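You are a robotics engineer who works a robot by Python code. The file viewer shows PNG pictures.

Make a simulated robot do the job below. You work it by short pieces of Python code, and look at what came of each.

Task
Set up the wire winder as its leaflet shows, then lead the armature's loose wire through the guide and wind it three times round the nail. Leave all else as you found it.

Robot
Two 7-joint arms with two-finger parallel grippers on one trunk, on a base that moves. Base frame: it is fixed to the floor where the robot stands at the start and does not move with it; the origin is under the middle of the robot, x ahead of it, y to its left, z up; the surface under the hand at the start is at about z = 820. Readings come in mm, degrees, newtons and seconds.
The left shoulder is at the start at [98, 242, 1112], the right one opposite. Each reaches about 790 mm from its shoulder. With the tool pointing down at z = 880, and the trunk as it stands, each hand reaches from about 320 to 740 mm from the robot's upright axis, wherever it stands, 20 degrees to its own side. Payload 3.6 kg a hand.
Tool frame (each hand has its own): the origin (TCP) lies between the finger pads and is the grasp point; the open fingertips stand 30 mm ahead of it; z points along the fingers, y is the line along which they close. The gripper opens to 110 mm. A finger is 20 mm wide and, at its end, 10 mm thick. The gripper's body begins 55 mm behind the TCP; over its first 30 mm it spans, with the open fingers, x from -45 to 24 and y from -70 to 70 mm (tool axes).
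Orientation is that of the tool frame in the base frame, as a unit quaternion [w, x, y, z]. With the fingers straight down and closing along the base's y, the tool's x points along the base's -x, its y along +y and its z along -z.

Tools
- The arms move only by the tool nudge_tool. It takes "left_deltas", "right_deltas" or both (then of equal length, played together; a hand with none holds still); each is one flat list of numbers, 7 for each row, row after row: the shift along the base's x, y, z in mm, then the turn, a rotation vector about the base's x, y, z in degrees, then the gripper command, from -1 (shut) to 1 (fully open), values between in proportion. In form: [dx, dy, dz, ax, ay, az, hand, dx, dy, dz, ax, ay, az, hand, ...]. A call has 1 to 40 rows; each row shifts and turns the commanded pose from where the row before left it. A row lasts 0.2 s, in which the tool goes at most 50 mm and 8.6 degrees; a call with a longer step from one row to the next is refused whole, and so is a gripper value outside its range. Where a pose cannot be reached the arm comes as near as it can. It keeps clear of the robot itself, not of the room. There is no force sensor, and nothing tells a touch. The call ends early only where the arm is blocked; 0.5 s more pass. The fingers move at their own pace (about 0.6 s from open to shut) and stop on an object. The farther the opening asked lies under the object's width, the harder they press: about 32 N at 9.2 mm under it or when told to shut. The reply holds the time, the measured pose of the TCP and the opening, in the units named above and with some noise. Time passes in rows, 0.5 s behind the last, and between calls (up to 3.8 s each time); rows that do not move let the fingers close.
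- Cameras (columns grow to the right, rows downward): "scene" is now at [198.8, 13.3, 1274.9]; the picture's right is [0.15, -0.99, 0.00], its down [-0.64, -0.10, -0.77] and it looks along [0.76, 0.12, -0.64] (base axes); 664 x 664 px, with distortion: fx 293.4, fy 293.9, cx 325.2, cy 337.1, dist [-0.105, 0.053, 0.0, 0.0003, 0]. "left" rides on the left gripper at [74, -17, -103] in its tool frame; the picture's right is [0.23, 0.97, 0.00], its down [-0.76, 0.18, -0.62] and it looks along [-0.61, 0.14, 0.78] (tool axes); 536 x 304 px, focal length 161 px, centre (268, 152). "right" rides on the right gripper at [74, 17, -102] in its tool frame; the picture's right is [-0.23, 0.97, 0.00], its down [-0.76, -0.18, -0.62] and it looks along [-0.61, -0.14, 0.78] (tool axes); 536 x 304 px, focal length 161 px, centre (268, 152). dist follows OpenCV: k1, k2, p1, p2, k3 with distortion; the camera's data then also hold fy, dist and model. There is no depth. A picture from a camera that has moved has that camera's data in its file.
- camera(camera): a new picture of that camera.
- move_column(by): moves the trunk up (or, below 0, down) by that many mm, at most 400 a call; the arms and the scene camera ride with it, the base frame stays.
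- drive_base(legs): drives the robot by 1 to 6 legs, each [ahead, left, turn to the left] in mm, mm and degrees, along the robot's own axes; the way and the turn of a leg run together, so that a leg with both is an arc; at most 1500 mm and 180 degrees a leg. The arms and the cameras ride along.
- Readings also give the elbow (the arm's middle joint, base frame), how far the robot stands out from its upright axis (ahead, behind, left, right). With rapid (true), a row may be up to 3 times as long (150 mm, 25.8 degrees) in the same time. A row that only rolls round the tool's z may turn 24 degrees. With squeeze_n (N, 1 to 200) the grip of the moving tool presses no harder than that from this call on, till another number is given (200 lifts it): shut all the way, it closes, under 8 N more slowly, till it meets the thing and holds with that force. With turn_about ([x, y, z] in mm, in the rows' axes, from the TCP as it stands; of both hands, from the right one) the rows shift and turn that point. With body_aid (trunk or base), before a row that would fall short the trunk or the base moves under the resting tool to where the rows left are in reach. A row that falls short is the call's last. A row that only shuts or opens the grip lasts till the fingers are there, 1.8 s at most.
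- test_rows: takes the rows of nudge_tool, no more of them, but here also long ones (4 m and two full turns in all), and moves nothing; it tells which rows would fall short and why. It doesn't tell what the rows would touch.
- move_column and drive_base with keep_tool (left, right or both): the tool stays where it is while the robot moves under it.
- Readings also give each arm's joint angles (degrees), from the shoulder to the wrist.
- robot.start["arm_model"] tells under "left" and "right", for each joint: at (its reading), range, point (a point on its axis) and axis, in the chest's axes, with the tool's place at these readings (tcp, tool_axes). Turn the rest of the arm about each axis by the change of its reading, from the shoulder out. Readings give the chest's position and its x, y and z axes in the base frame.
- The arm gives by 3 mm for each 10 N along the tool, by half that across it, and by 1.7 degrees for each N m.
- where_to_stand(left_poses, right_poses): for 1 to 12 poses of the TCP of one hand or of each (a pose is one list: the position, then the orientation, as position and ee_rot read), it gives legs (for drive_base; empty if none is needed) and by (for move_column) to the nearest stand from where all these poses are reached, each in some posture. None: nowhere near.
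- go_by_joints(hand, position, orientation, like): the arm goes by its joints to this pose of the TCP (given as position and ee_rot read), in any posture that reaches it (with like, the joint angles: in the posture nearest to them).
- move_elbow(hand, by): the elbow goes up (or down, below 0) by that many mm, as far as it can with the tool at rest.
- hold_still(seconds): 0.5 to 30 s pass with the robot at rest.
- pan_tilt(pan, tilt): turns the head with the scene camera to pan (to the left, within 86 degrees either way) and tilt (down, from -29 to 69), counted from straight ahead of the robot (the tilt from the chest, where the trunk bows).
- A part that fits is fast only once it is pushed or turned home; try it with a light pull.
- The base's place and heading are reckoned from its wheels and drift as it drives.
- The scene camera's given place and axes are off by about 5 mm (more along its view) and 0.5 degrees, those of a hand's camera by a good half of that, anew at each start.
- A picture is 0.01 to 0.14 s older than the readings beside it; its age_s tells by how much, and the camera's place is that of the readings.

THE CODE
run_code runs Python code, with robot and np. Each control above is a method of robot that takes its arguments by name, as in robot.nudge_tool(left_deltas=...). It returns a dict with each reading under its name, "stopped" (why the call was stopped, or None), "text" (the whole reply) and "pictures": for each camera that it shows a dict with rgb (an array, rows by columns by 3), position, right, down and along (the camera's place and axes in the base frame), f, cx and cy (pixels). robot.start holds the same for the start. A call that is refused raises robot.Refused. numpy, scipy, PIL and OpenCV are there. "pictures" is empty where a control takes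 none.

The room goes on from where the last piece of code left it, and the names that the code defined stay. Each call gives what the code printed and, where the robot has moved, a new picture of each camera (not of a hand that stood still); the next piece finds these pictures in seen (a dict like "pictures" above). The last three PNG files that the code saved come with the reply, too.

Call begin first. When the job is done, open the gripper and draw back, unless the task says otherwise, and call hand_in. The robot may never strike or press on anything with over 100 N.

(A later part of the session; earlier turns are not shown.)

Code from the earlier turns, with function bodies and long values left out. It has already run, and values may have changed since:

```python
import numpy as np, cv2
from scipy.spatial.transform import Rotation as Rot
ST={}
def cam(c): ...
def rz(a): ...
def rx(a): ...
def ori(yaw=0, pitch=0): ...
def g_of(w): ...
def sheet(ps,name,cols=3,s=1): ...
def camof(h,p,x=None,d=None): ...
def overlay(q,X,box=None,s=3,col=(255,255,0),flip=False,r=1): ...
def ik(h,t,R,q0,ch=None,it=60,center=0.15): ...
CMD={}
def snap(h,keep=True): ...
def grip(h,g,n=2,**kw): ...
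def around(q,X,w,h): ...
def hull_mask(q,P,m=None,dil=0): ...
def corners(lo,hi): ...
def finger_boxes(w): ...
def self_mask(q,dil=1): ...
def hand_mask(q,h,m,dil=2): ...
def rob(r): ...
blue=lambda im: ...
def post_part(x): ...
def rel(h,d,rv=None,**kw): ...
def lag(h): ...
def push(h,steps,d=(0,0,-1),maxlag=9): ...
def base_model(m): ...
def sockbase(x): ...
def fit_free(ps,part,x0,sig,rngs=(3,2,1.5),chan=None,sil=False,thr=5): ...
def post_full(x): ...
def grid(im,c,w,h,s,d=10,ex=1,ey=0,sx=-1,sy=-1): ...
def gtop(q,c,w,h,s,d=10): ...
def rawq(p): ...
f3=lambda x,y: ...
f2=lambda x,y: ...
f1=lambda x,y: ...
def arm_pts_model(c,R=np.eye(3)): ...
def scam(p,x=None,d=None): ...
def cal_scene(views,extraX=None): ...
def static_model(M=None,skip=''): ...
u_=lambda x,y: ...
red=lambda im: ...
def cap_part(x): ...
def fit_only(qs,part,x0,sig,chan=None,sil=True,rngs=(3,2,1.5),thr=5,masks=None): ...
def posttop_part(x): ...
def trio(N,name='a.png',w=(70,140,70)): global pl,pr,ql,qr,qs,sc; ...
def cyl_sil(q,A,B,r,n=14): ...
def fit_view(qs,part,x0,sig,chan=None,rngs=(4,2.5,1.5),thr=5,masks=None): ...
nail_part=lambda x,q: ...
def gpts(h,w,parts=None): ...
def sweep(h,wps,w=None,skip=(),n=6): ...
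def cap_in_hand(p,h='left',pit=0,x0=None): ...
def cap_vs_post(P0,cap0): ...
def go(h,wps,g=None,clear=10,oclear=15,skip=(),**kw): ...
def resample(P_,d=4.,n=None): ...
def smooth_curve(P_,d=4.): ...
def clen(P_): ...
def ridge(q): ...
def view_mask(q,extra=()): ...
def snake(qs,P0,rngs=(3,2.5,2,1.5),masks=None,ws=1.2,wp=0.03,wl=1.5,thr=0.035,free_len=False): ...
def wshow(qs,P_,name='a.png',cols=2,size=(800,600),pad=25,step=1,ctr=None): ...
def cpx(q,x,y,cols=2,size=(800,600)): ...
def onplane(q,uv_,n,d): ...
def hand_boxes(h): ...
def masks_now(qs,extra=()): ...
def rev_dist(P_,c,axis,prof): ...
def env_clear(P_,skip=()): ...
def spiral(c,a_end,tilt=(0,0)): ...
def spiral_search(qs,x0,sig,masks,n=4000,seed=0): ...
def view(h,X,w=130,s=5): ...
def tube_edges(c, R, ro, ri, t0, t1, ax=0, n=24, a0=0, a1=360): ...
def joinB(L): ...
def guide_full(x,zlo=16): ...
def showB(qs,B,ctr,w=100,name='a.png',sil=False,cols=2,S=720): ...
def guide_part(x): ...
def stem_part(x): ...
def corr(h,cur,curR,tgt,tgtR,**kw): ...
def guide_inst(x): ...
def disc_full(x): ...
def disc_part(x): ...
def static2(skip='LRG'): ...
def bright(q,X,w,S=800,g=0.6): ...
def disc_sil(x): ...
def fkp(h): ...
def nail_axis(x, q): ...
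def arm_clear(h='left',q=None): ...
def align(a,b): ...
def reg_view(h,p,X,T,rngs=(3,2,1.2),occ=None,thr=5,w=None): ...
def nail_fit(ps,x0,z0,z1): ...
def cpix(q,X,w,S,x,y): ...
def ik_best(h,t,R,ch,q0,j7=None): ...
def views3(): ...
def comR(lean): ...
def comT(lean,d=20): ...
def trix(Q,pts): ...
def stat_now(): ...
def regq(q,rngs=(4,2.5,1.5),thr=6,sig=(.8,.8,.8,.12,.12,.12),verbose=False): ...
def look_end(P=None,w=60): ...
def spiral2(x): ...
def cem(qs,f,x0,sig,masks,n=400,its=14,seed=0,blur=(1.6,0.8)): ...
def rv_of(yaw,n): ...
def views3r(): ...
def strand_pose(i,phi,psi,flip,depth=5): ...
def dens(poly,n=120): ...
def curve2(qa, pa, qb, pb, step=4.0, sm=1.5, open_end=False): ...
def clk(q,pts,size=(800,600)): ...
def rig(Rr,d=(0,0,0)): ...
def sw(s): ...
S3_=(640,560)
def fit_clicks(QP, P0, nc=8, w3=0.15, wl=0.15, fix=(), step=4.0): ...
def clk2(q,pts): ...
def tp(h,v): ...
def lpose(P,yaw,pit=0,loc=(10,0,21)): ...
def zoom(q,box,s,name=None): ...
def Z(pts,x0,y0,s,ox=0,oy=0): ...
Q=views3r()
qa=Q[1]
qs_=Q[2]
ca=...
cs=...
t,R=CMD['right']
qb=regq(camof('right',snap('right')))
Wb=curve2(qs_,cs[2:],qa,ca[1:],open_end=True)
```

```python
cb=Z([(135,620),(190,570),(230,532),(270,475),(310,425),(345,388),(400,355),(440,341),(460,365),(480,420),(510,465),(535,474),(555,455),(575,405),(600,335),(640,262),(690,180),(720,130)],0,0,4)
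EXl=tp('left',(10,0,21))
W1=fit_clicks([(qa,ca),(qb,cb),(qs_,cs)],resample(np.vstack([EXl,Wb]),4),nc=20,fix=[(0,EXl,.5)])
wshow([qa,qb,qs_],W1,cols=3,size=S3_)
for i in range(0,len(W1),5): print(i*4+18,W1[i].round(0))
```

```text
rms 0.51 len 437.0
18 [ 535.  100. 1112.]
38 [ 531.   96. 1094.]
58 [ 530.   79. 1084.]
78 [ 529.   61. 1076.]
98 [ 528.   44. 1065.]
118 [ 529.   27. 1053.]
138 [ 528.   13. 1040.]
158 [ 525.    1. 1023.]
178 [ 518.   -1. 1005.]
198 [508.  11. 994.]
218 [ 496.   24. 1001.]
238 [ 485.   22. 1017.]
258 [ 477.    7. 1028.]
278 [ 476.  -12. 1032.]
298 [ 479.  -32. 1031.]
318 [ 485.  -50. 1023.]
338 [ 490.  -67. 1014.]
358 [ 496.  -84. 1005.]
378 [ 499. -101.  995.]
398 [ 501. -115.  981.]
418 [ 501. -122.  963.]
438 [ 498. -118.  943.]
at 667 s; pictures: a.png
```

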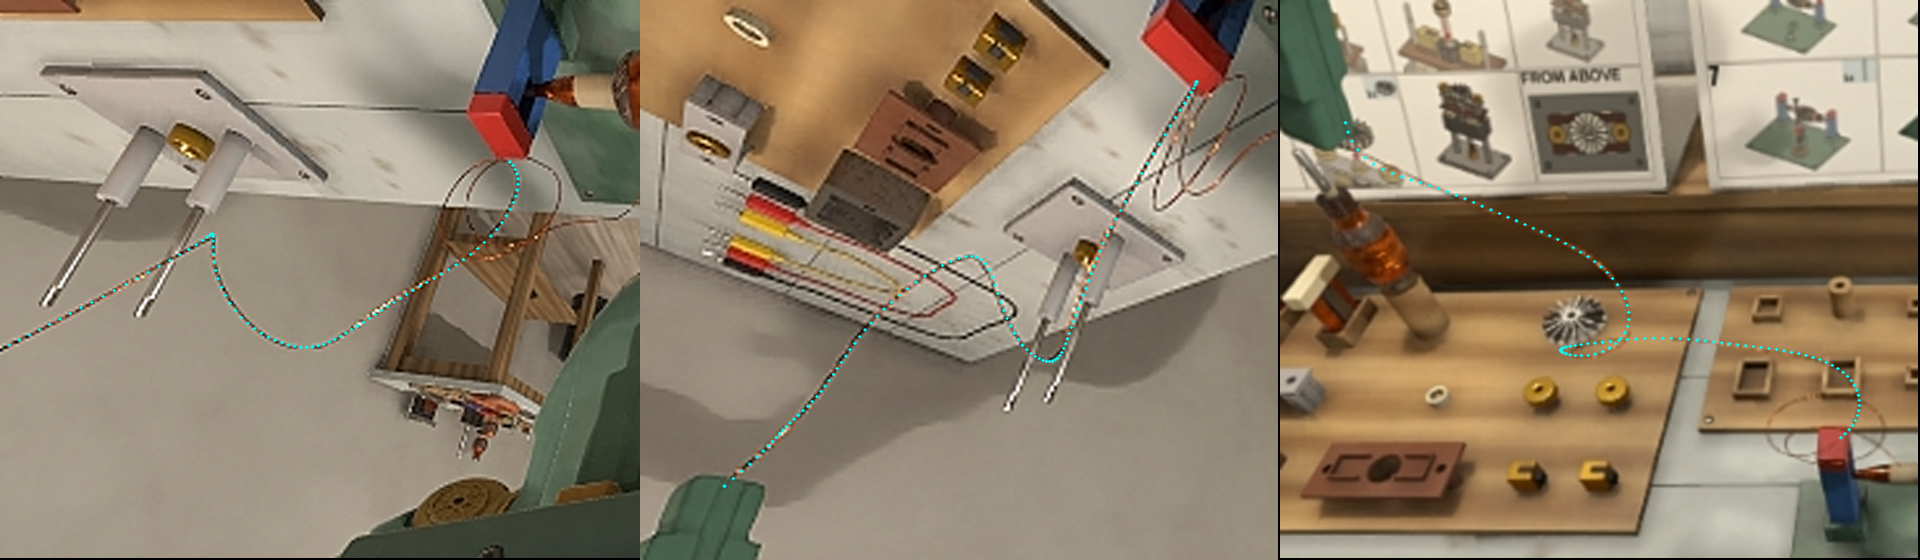

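```python
ql=Q[0]
pts=np.array([ql['t']+ql['R']@np.array(v,float) for v in [(10,0,21),(10,0,30),(10,0,10),(-10,0,30),(10,10,30),(10,-10,30)]])
ims=[]
for q in (qb,qs_,ql):
    b=around(q,pts[1],50,50);ims+= [overlay(q,None,b,10),overlay(q,pts,b,10,r=2)]
sheet(ims[::2]+ims[1::2],'a.png',3)
```

```text
at 667 s; pictures: a.png
```

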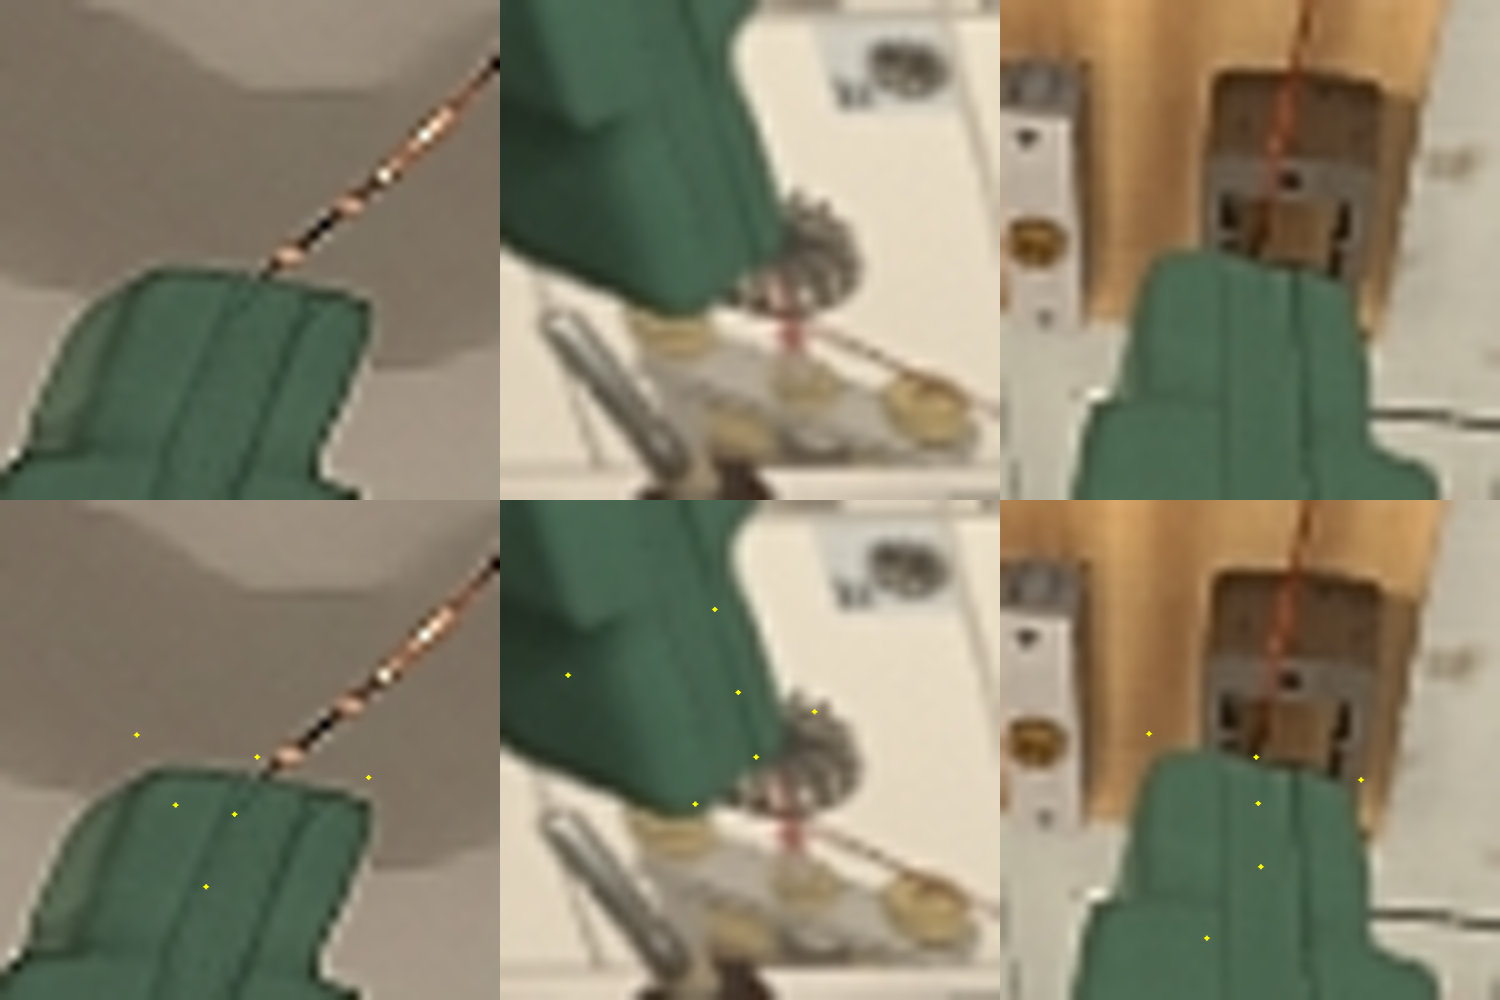

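```python
def frame_on(T,zhint,camsign=1):
    x=camsign*np.array(T,float);x/=np.linalg.norm(x);z=np.array(zhint,float);z-=x*(x@z);z/=np.linalg.norm(z);return np.column_stack([x,np.cross(z,x),z])
i=(342-18)//4;G=W1[i];T=W1[i+3]-W1[i-3]
Rg=frame_on(T,(0,0,-1),1);print(G,Rg.round(2))
tg=G-Rg@np.array([0,0,15.])
for d in (60,0): print(ik('right',tg-Rg[:,2]*d,Rg,ST['right_joint angles']))
grip('right',g_of(34))
go('right',[(tg-Rg[:,2]*55,Rg)])
Q=views3r()
wshow(Q[1:],W1,cols=2,size=(800,600),ctr=W1[i-25:i+25])
```

```text
[ 491.41  -70.15 1012.6 ] [[ 0.27 -0.95 -0.14]
 [-0.85 -0.3   0.43]
 [-0.45  0.   -0.89]]
(array([110.65,  13.33, -82.24,  93.32, -94.11,  89.54, 126.49]), np.float64(4.143651270947242e-13), np.float64(36.33349161152577), array([ 454.92, -460.23, 1196.97]))
(array([104.42,   9.75, -84.23,  94.04, -99.65,  84.69, 130.96]), np.float64(2.912069119665732e-13), np.float64(32.74514630731947), array([ 461.62, -440.67, 1162.66]))
right width 34.0
sweep [(85, 'nailh', 47)]
right at [ 500.4 -104.1 1074.5] w=34.0 err [-0.5 -3.6 -0.5] rot [-0.1  0.2 -0.3] j [108.7, 13.4, -80.4, 94.3, -96.9, 91.3, 127.3]
at 670 s; pictures: scene, right, a.png
```

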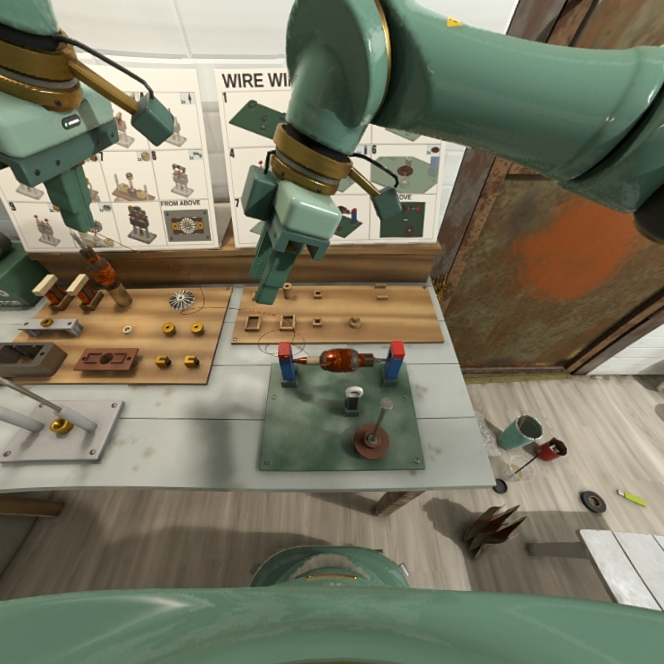

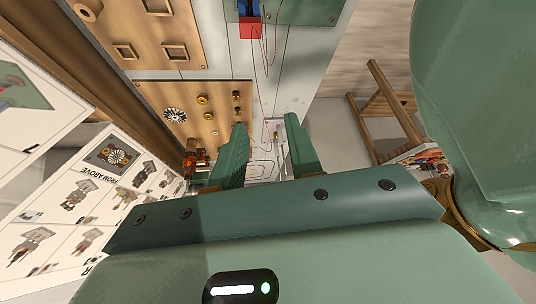

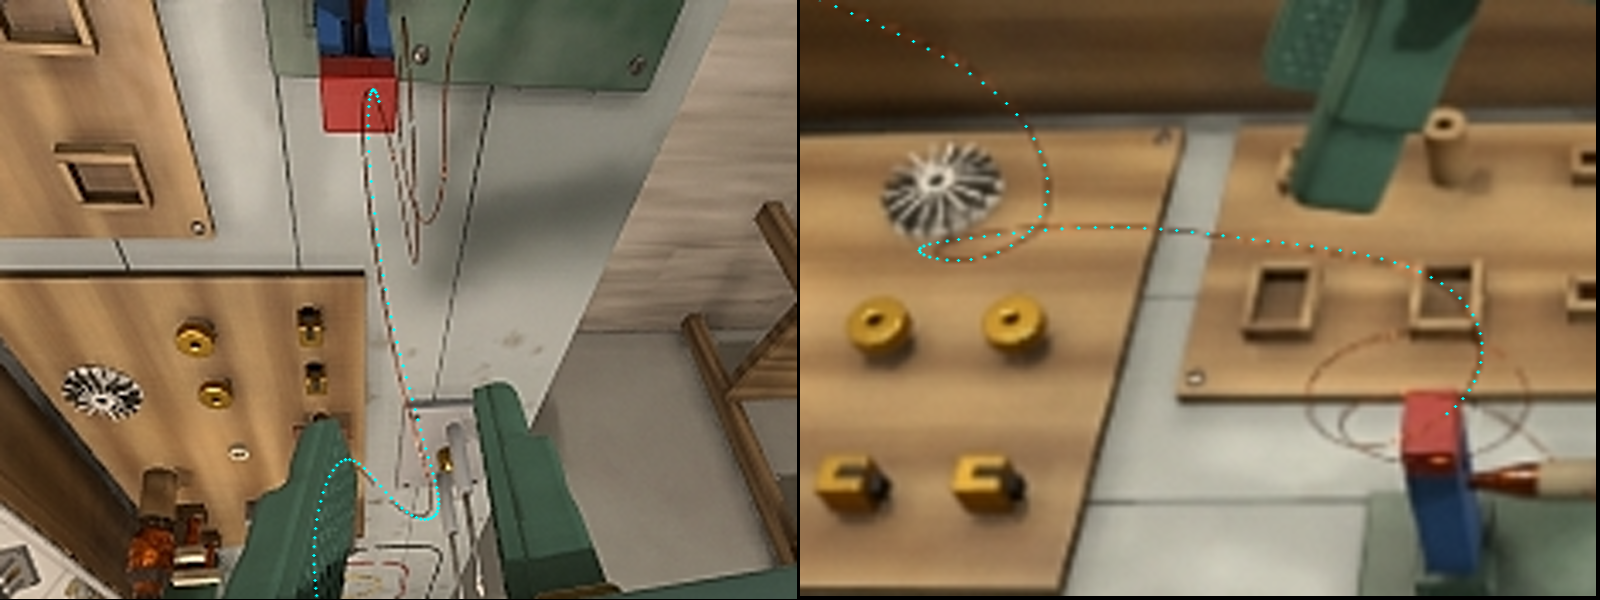

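```python
go('right',[(tg+[0.5,3,0.5],Rg)],step=15)
q=regq(camof('right',snap('right')));print('wire in tool',((G-q['t'])@q['R']).round(1))
grip('right',-1,4)
Q=views3r()
wshow([q]+Q[1:],None,cols=3,size=S3_,ctr=W1[i-25:i+25])
```

```text
sweep [(76, 'postL', 46)]
right at [ 493.6  -76.  1026.7] w=34.0 err [-0.3 -2.4  0.2] rot [ 0.1  0.1 -0.2] j [103.8, 9.7, -83.3, 94.2, -100.8, 85.8, 131.1]
wire in tool [ 0.8 -0.3 15.1]
right width 0.1
at 672 s; pictures: scene, right, a.png
```

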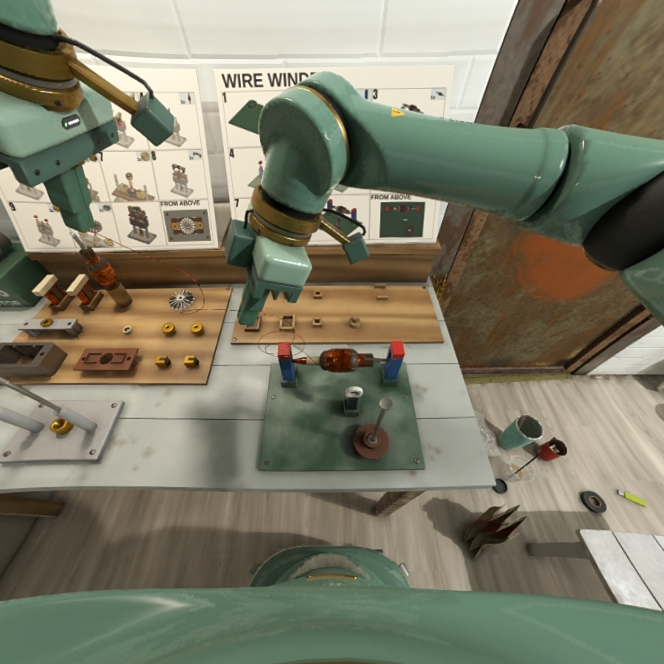

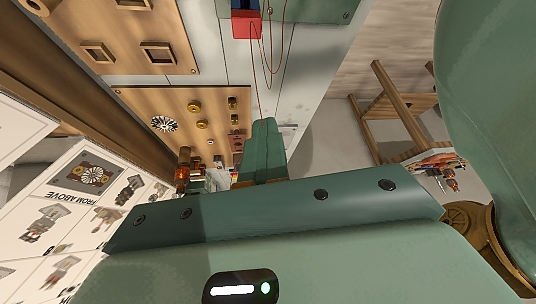

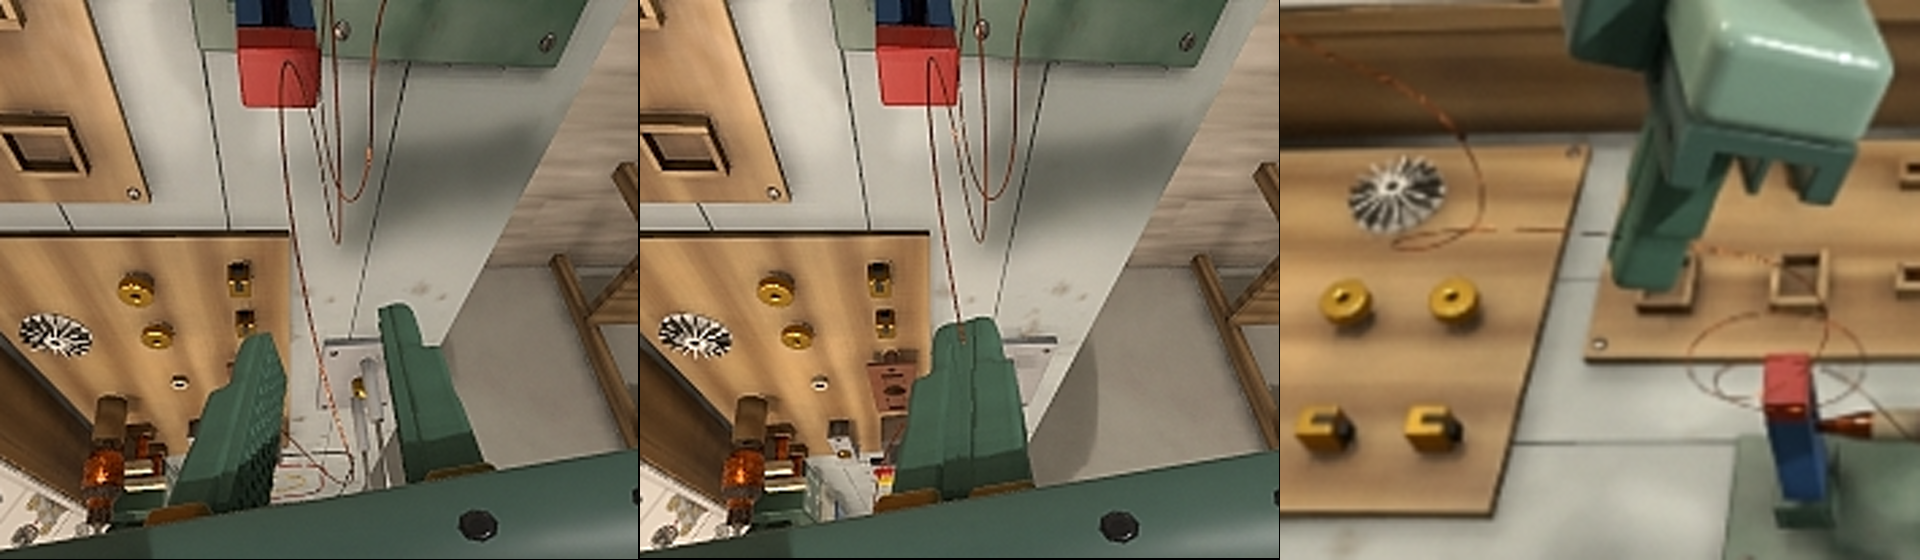

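```python
def about(h,loc,P,R): return np.array(P,float)-R@np.array(loc,float),R
def aim(R,D,sign=1):
    # least turn that puts sign*tool x along D
    a=sign*R[:,0];D=np.array(D,float)/np.linalg.norm(D);n=np.cross(a,D);s=np.linalg.norm(n)
    return R if s<1e-9 else Rot.from_rotvec(n/s*np.arctan2(s,a@D)).as_matrix()@R
def rollx(R,a): return R@rx(a)
LR=(-10,0,15);LL=(6,0,30)
PL=tp('left',LL);PR=tp('right',LR);print(PL.round(0),PR.round(0),np.linalg.norm(PL-PR).round())
P1=PR+[0,-5,25];R1=CMD['right'][1]
P2=np.array([505,-105,1040.]);R2=rollx(aim(R1,np.array([0.1,-0.95,-0.3])),30)
print(R2.round(2))
go('right',[about('right',LR,P1,R1),about('right',LR,P2,R2)],step=8,astep=4)
PR=tp('right',LR);print(np.linalg.norm(PL-PR).round())
Q=views3r()
zoom(Q[2],(70,200,380,400),4,'a.png')
```

```text
[ 536.  107. 1105.] [ 489.  -59. 1018.] 193.0
[[ 0.1  -0.91  0.4 ]
 [-0.95  0.03  0.31]
 [-0.3  -0.41 -0.86]]
sweep [(80, 'postL', 37), (95, 'postL', 42)]
right at [ 499.2 -120.1 1050.5] w=0.1 err [-0.8 -0.9  0.6] rot [ 0.2 -0.1  0.4] j [117.2, 15.2, -90.6, 116.5, -127.9, 86.5, 168.2]
224.0
at 675 s; pictures: scene, right, a.png
```

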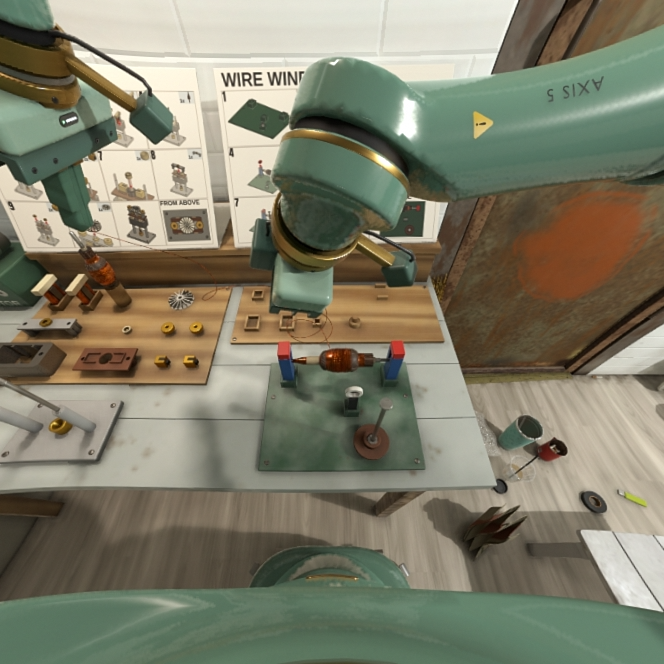

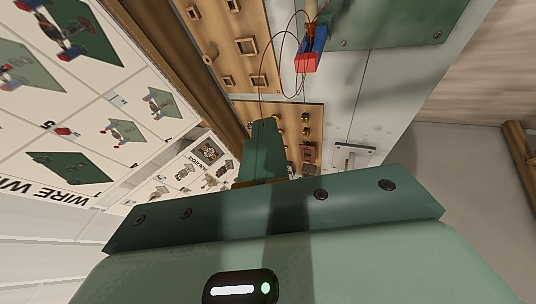

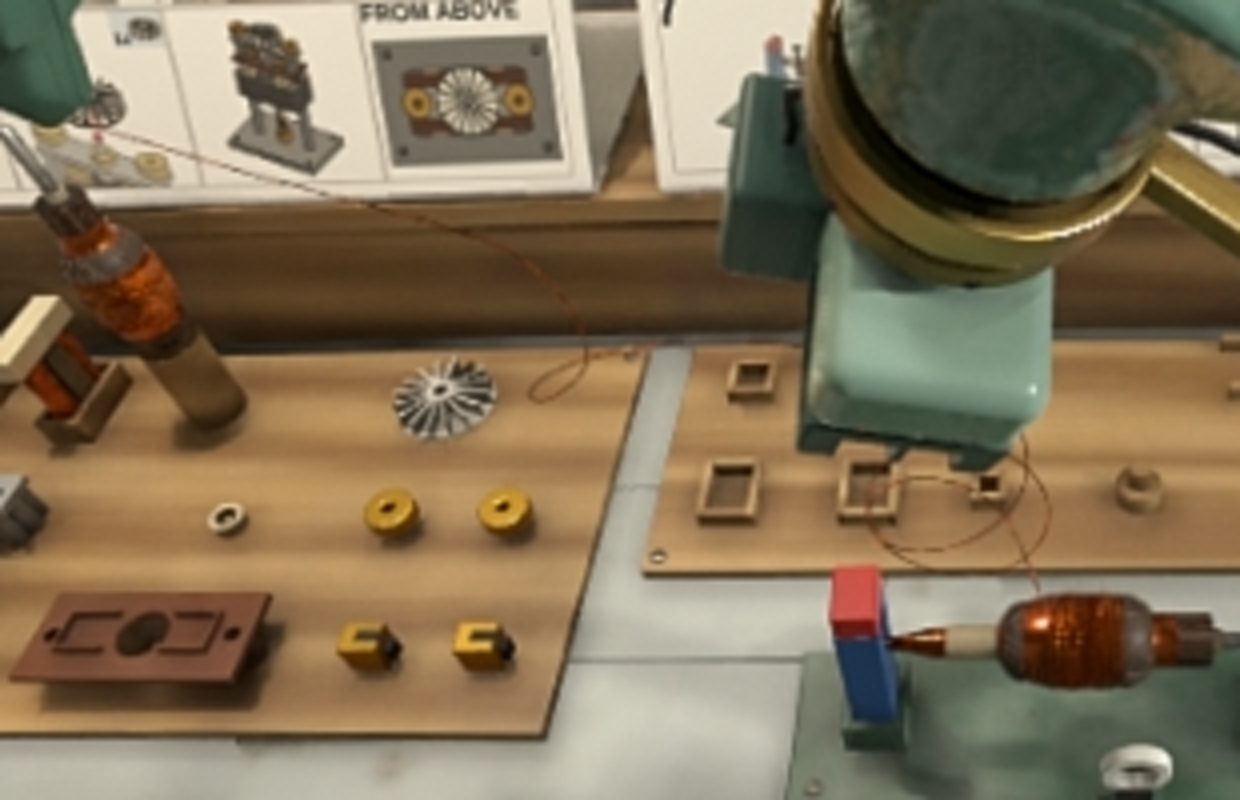

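```python
ims=[]
for k in range(2):
    PL=tp('left',LL);PR=tp('right',LR);D=(PR-PL)/np.linalg.norm(PR-PL)
    Rl=CMD['left'][1];Rl=rollx(Rl,-10)
    print(ik('left',*about('left',LL,PL-D*12,Rl),ST['left_joint angles']))
    go('left',[about('left',LL,PL-D*12,Rl)],step=6,astep=4)
    print(np.linalg.norm(tp('left',LL)-PR).round(),lag('left').round(1),lag('right').round(1),arm_clear())
    q=regq(scam(cam('scene')),sig=(2,2,2,.3,.3,.3));ims.append(zoom(q,(50,200,290,330),5))
sheet(ims,'a.png',1)
```

```text
(array([ 147.34,   35.4 , -124.07,   96.48, -117.63,  135.79, -101.74]), np.float64(5.60940519852763e-13), np.float64(22.655730029022607), array([ 351.72,  229.76, 1322.63]))
sweep [(114, 'kit2c', 78)]
left at [ 542.2  109.3 1139.9] w=0.1 err [ 0.3 -2.   1.6] rot [-0.2  0.3 -0.2] j [150.8, 33.3, -128.8, 96.2, -111.4, 131.0, -100.4]
236.0 [-0.4 -1.6  2.6] [-0.8 -1.3  0.6] (248, array([ 345.,  221., 1337.]))
(array([ 147.48,   29.46, -132.16,   86.63, -115.21,  142.02, -113.13]), np.float64(5.019067165113269e-13), np.float64(14.839554169335884), array([ 363.04,  203.23, 1331.06]))
sweep [(114, 'kit2c', 92)]
left at [ 549.3  122.4 1141.2] w=0.1 err [0.6 0.1 0.6] rot [ 0.3  0.2 -0.3] j [150.1, 27.2, -136.6, 86.3, -109.4, 137.7, -112.2]
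248.0 [0.2 0.1 2. ] [-0.9 -1.1  0.7] (251, array([ 358.,  194., 1343.]))
at 678 s; pictures: scene, left, a.png
```

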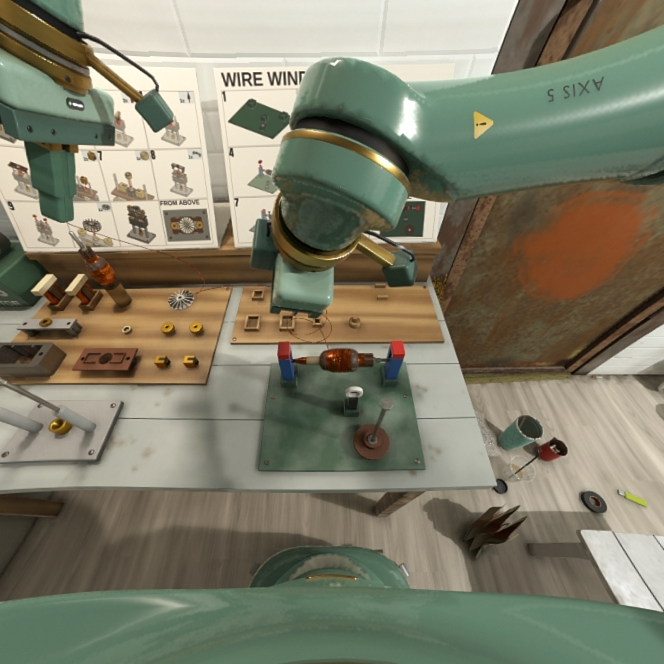

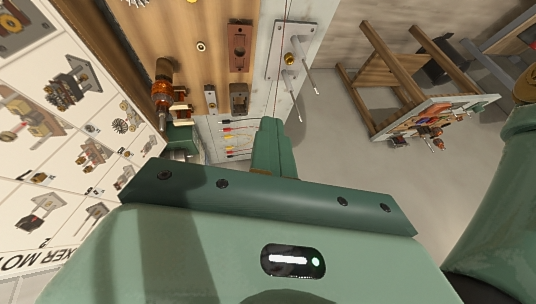

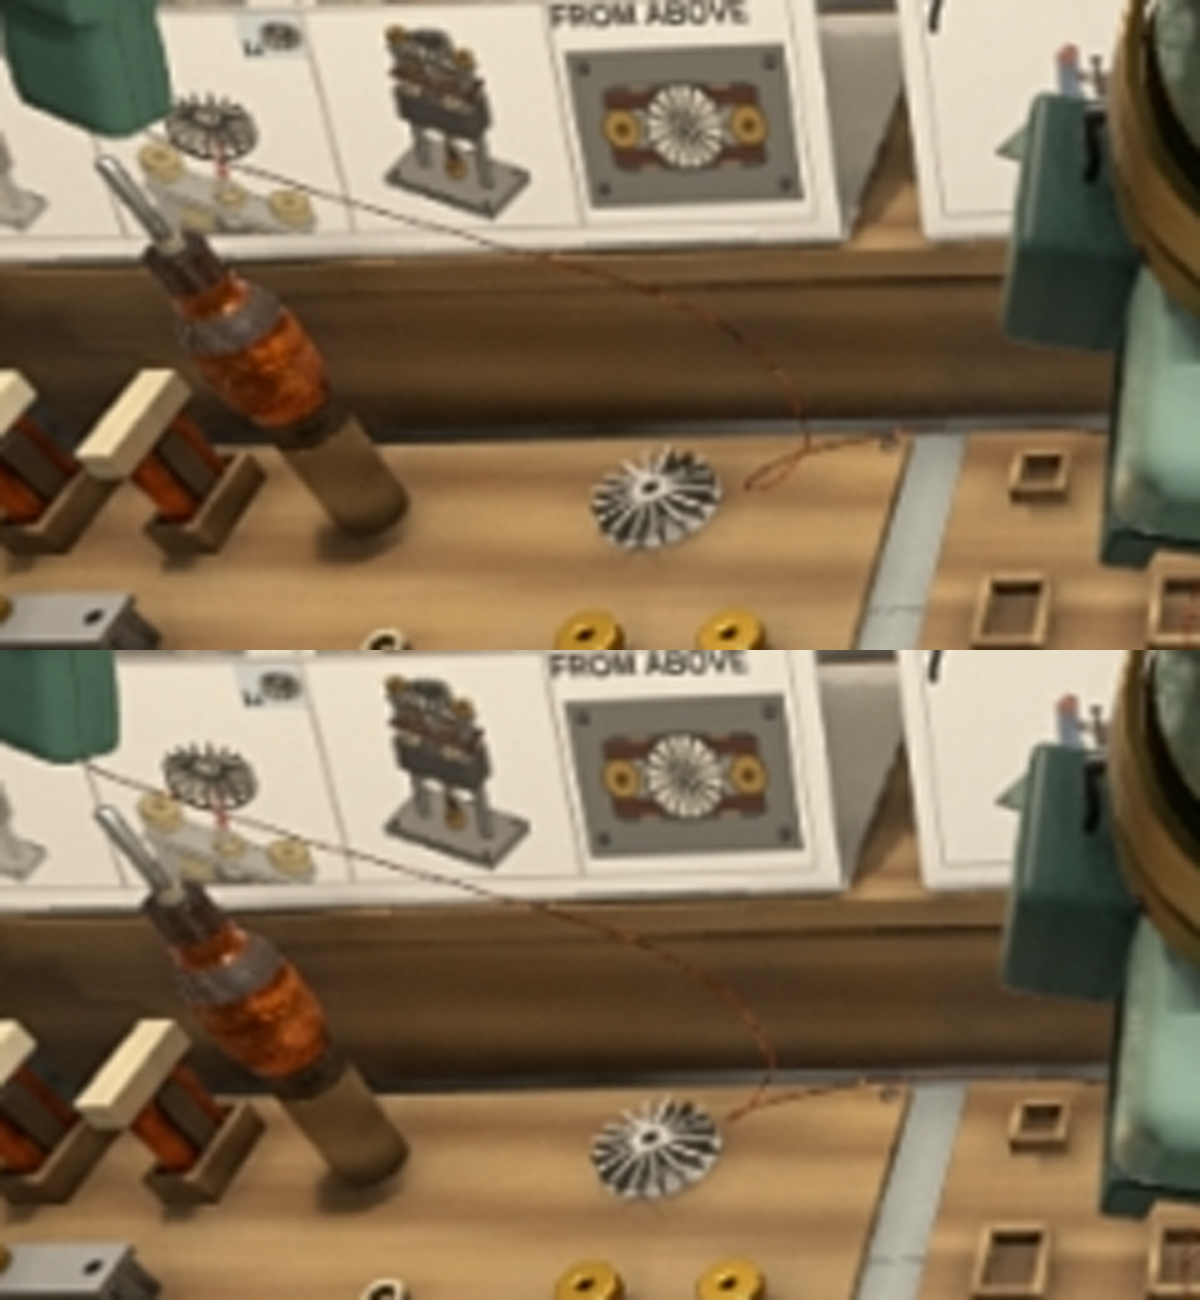

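```python
ims=[]
def rstep(d):
    PL=tp('left',LL);PR=tp('right',LR)+np.array(d,float);D=(PR-PL)/np.linalg.norm(PR-PL)
    go('right',[about('right',LR,PR,aim(CMD['right'][1],D+[0.15,0,0]))],step=6,astep=4)
    print(np.linalg.norm(PL-PR).round(),lag('left').round(1),lag('right').round(1))
for k in range(2):
    rstep((14,-16,0))
    q=regq(scam(cam('scene')),sig=(2,2,2,.3,.3,.3));ims.append(zoom(q,(50,200,290,330),5))
sheet(ims,'a.png',1)
```

```text
sweep [(96, 'postL', 107)]
right at [ 514.  -136.3 1049. ] w=0.1 err [ 0.3 -1.5 -1.3] rot [-0.1 -0.2  0. ] j [117.7, 17.1, -91.5, 115.7, -127.0, 87.4, 166.0]
262.0 [1.3 0.  2.1] [-1.1 -1.7 -0.2]
sweep [(99, 'postL', 113)]
right at [ 528.3 -154.7 1051.3] w=0.1 err [ 0.1 -3.8  0.9] rot [ 0.  -0.2  0.2] j [117.4, 20.6, -91.8, 115.3, -125.6, 85.6, 159.4]
277.0 [1.3 0.  2.1] [-1.1 -3.3  1.6]
at 680 s; pictures: scene, right, a.png
```

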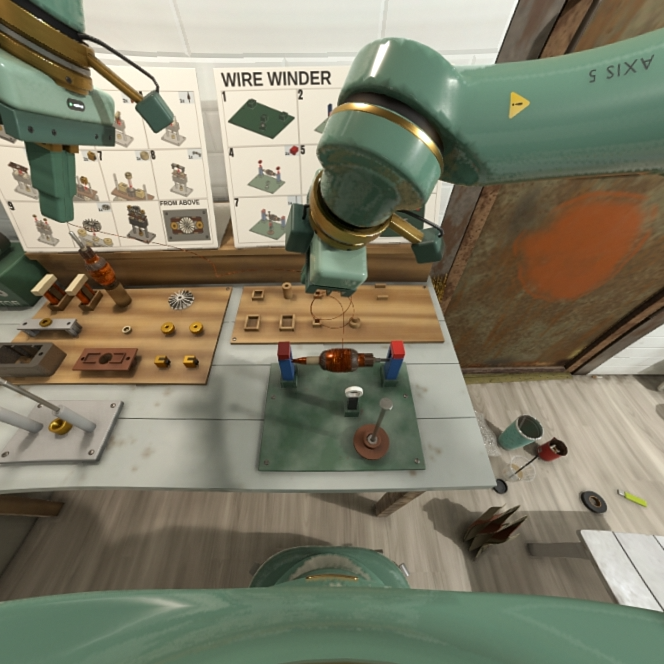

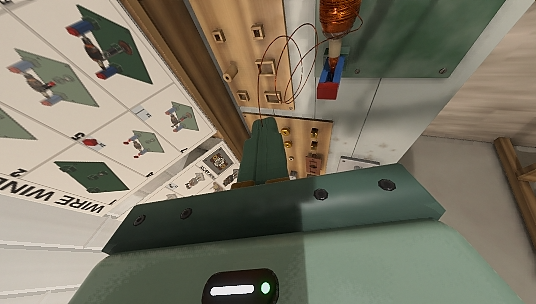

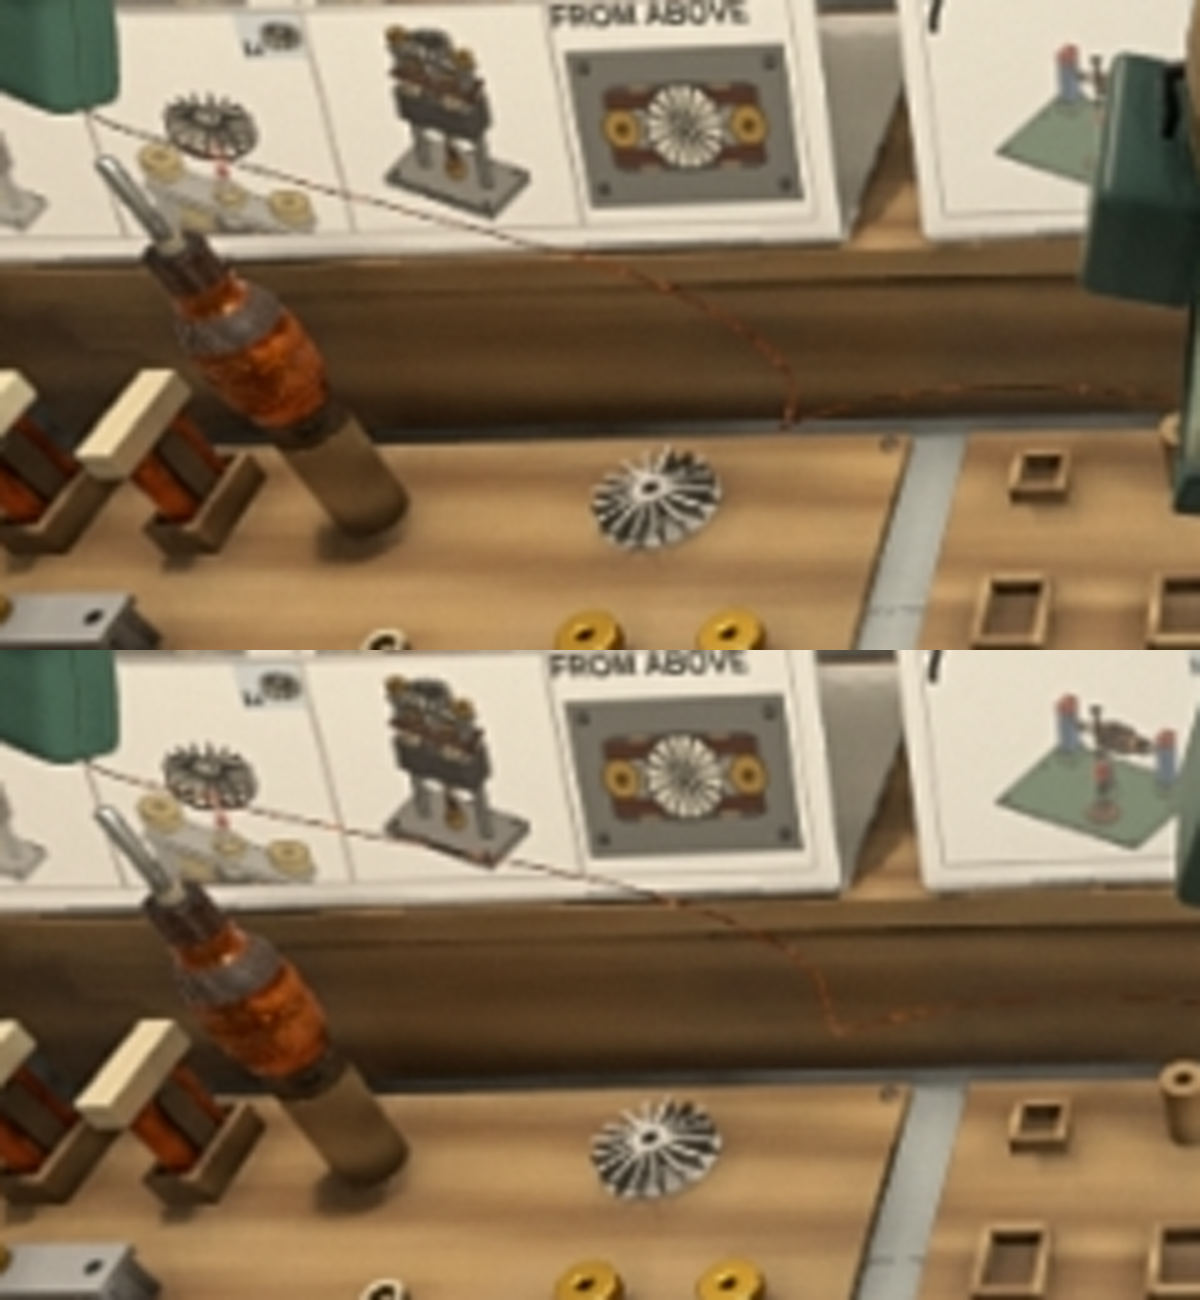

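```python
ims=[];l0=lag('left')
for k in range(6):
    rstep((5,-5,-1))
    q=regq(scam(cam('scene')),sig=(2,2,2,.3,.3,.3));ims.append(zoom(q,(50,200,330,300),4))
    if (l0-lag('left'))[1]>0.5: break
sheet(ims[-4:],'a.png',1)
```

```text
sweep [(104, 'postL', 121)]
right at [ 533.6 -158.5 1049.3] w=0.1 err [ 0.2 -2.6 -0.1] rot [ 0.1  0.3 -0.4] j [117.0, 21.6, -92.0, 114.8, -125.2, 84.8, 157.7]
282.0 [ 1.4 -0.1  2. ] [-0.5 -2.6  0.9]
sweep [(105, 'postL', 125)]
right at [ 538.3 -164.3 1047.9] w=0.1 err [-0.2 -3.3 -0.5] rot [ 0.3  0.1 -0.2] j [116.5, 22.8, -92.1, 114.7, -125.1, 83.8, 155.9]
287.0 [ 1.4 -0.1  2.1] [-0.7 -3.   0.5]
sweep [(107, 'postL', 129)]
right at [ 544.5 -168.2 1047.6] w=0.1 err [ 0.8 -2.1  0.2] rot [ 0.1  0.1 -0.1] j [116.3, 23.7, -92.2, 114.3, -124.6, 83.1, 153.7]
292.0 [ 1.4 -0.2  2.1] [-0.3 -2.2  1.3]
sweep [(109, 'postL', 133)]
right at [ 547.9 -173.2 1047. ] w=0.1 err [-1.  -2.   0.6] rot [ 0.2 -0.1 -0.2] j [115.9, 24.7, -92.3, 114.2, -124.5, 82.3, 152.0]
297.0 [ 1.4 -0.4  2.2] [-1.6 -2.   1.4]
sweep [(111, 'postL', 136)]
right at [ 554.2 -179.5 1045.6] w=0.1 err [ 0.1 -3.3  0.2] rot [ 0.3  0.2 -0. ] j [117.8, 25.7, -93.5, 113.8, -122.0, 80.1, 150.7]
303.0 [ 1.7 -0.5 -0.4] [-0.2 -2.6  0.1]
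sweep [(114, 'postL', 140)]
right at [ 558.1 -180.6 1045. ] w=0.1 err [-1.2  0.7  0.6] rot [0.4 0.  0.3] j [117.6, 26.5, -93.5, 113.4, -121.4, 79.3, 148.8]
308.0 [ 1.  -1.5  1.1] [-1.3  1.   0.8]
at 687 s; pictures: scene, right, a.png
```

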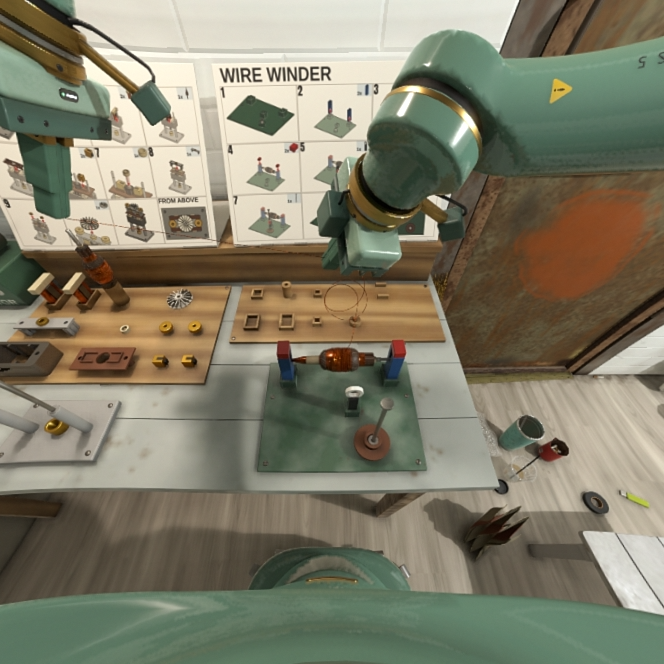

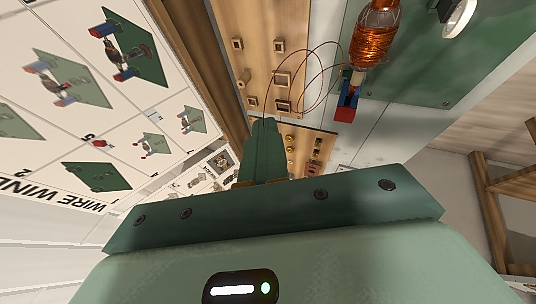

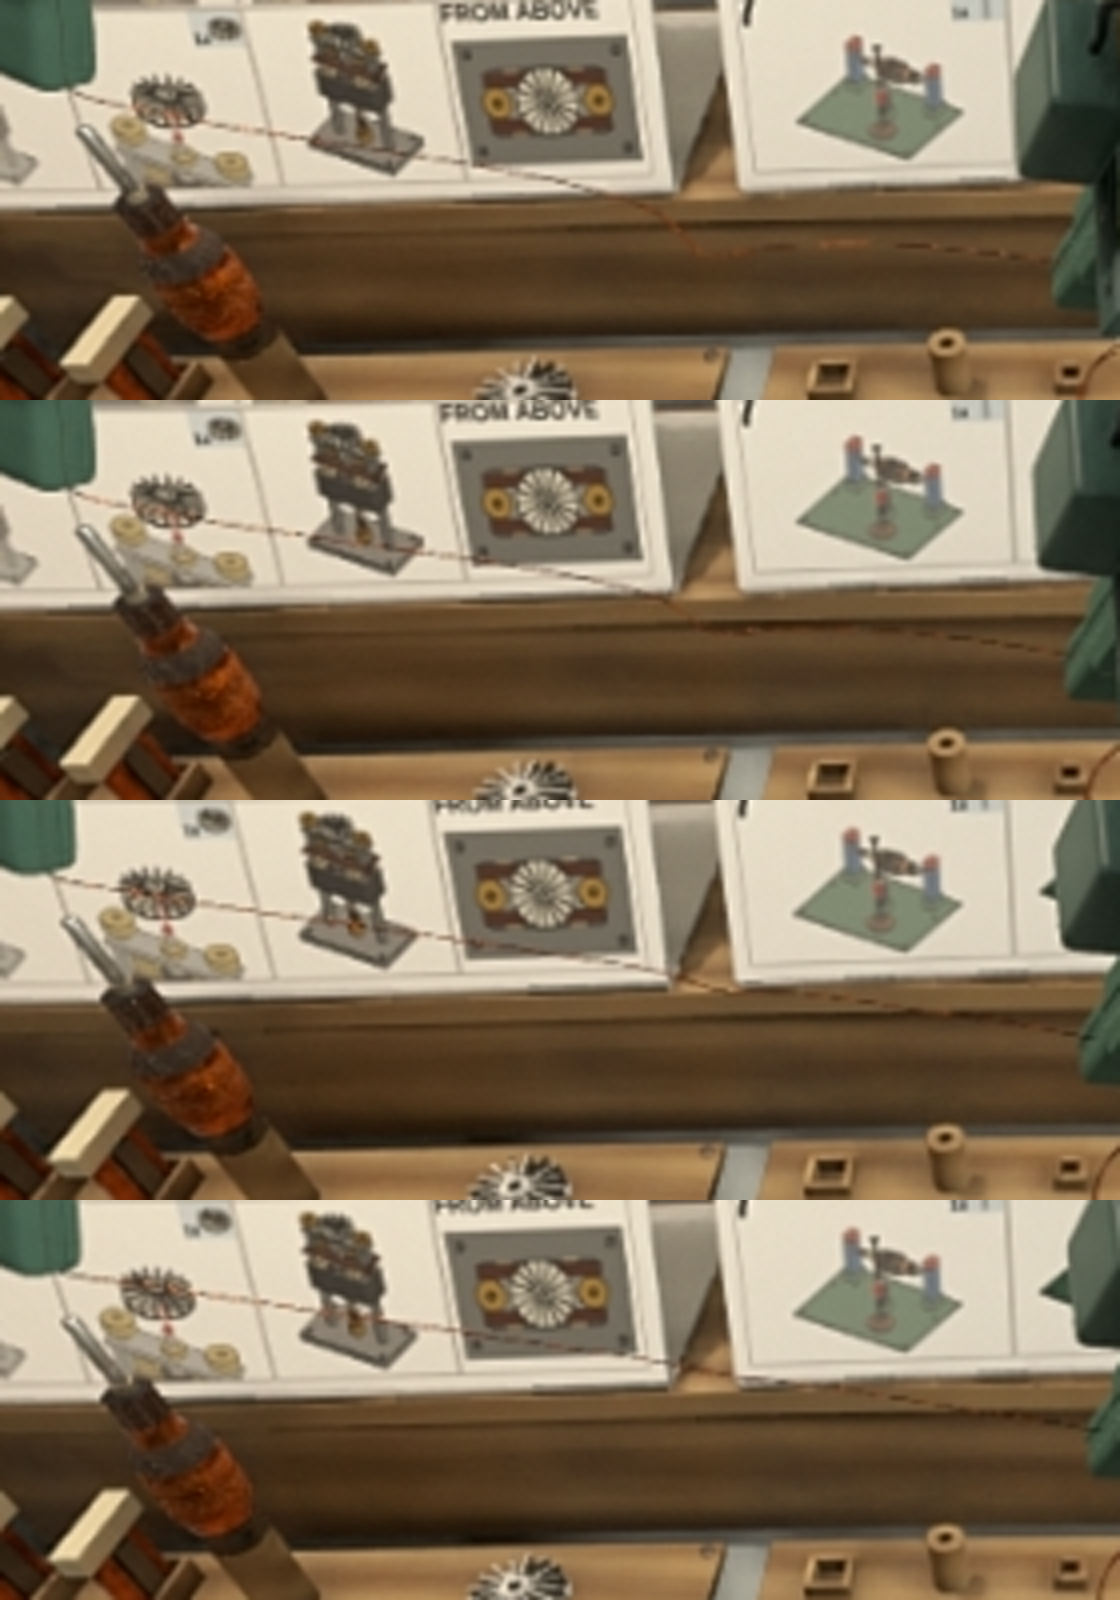

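```python
PL=tp('left',LL);PR=tp('right',LR);D=(PR-PL)/np.linalg.norm(PR-PL);print(PL.round(),PR.round(),D.round(2))
go('left',[about('left',LL,PL+D*7,CMD['left'][1])],step=4)
PL=tp('left',LL)
yawl=np.degrees(np.arctan2(-D[1],-D[0]));print(yawl)
go('left',[about('left',LL,PL,ori(yawl,5)),about('left',LL,PL,ori(yawl,-22))],step=12,astep=5)
print(lag('left').round(1),lag('right').round(1),arm_clear())
Q=views3r()
zoom(Q[2],(30,170,400,360),3.4,'a.png');zoom(Q[0],(160,0,400,150),5,'c.png')
```

```text
[ 540.  130. 1112.] [ 563. -167. 1034.] [ 0.08 -0.96 -0.25]
sweep [(115, 'kit2c', 137)]
left at [ 550.3  116.7 1139.5] w=0.1 err [1.1 1.2 0.7] rot [-0.1  0.2 -0.1] j [150.8, 26.6, -136.3, 86.2, -108.9, 138.3, -112.2]
94.50294882474961
sweep [(109, 'kit2c', 146), (103, 'kit2c', 211)]
left at [ 541.3  140.2 1138.3] w=0.1 err [2.5 0.3 2.1] rot [-0.1  0.2 -0.3] j [141.5, 64.0, -109.1, 96.6, -89.8, 111.6, -86.8]
[2.  1.2 1.9] [-1.3 -1.2 -0.2] (207, array([ 289.,  339., 1229.]))
at 696 s; pictures: scene, left, a.png, c.png
```

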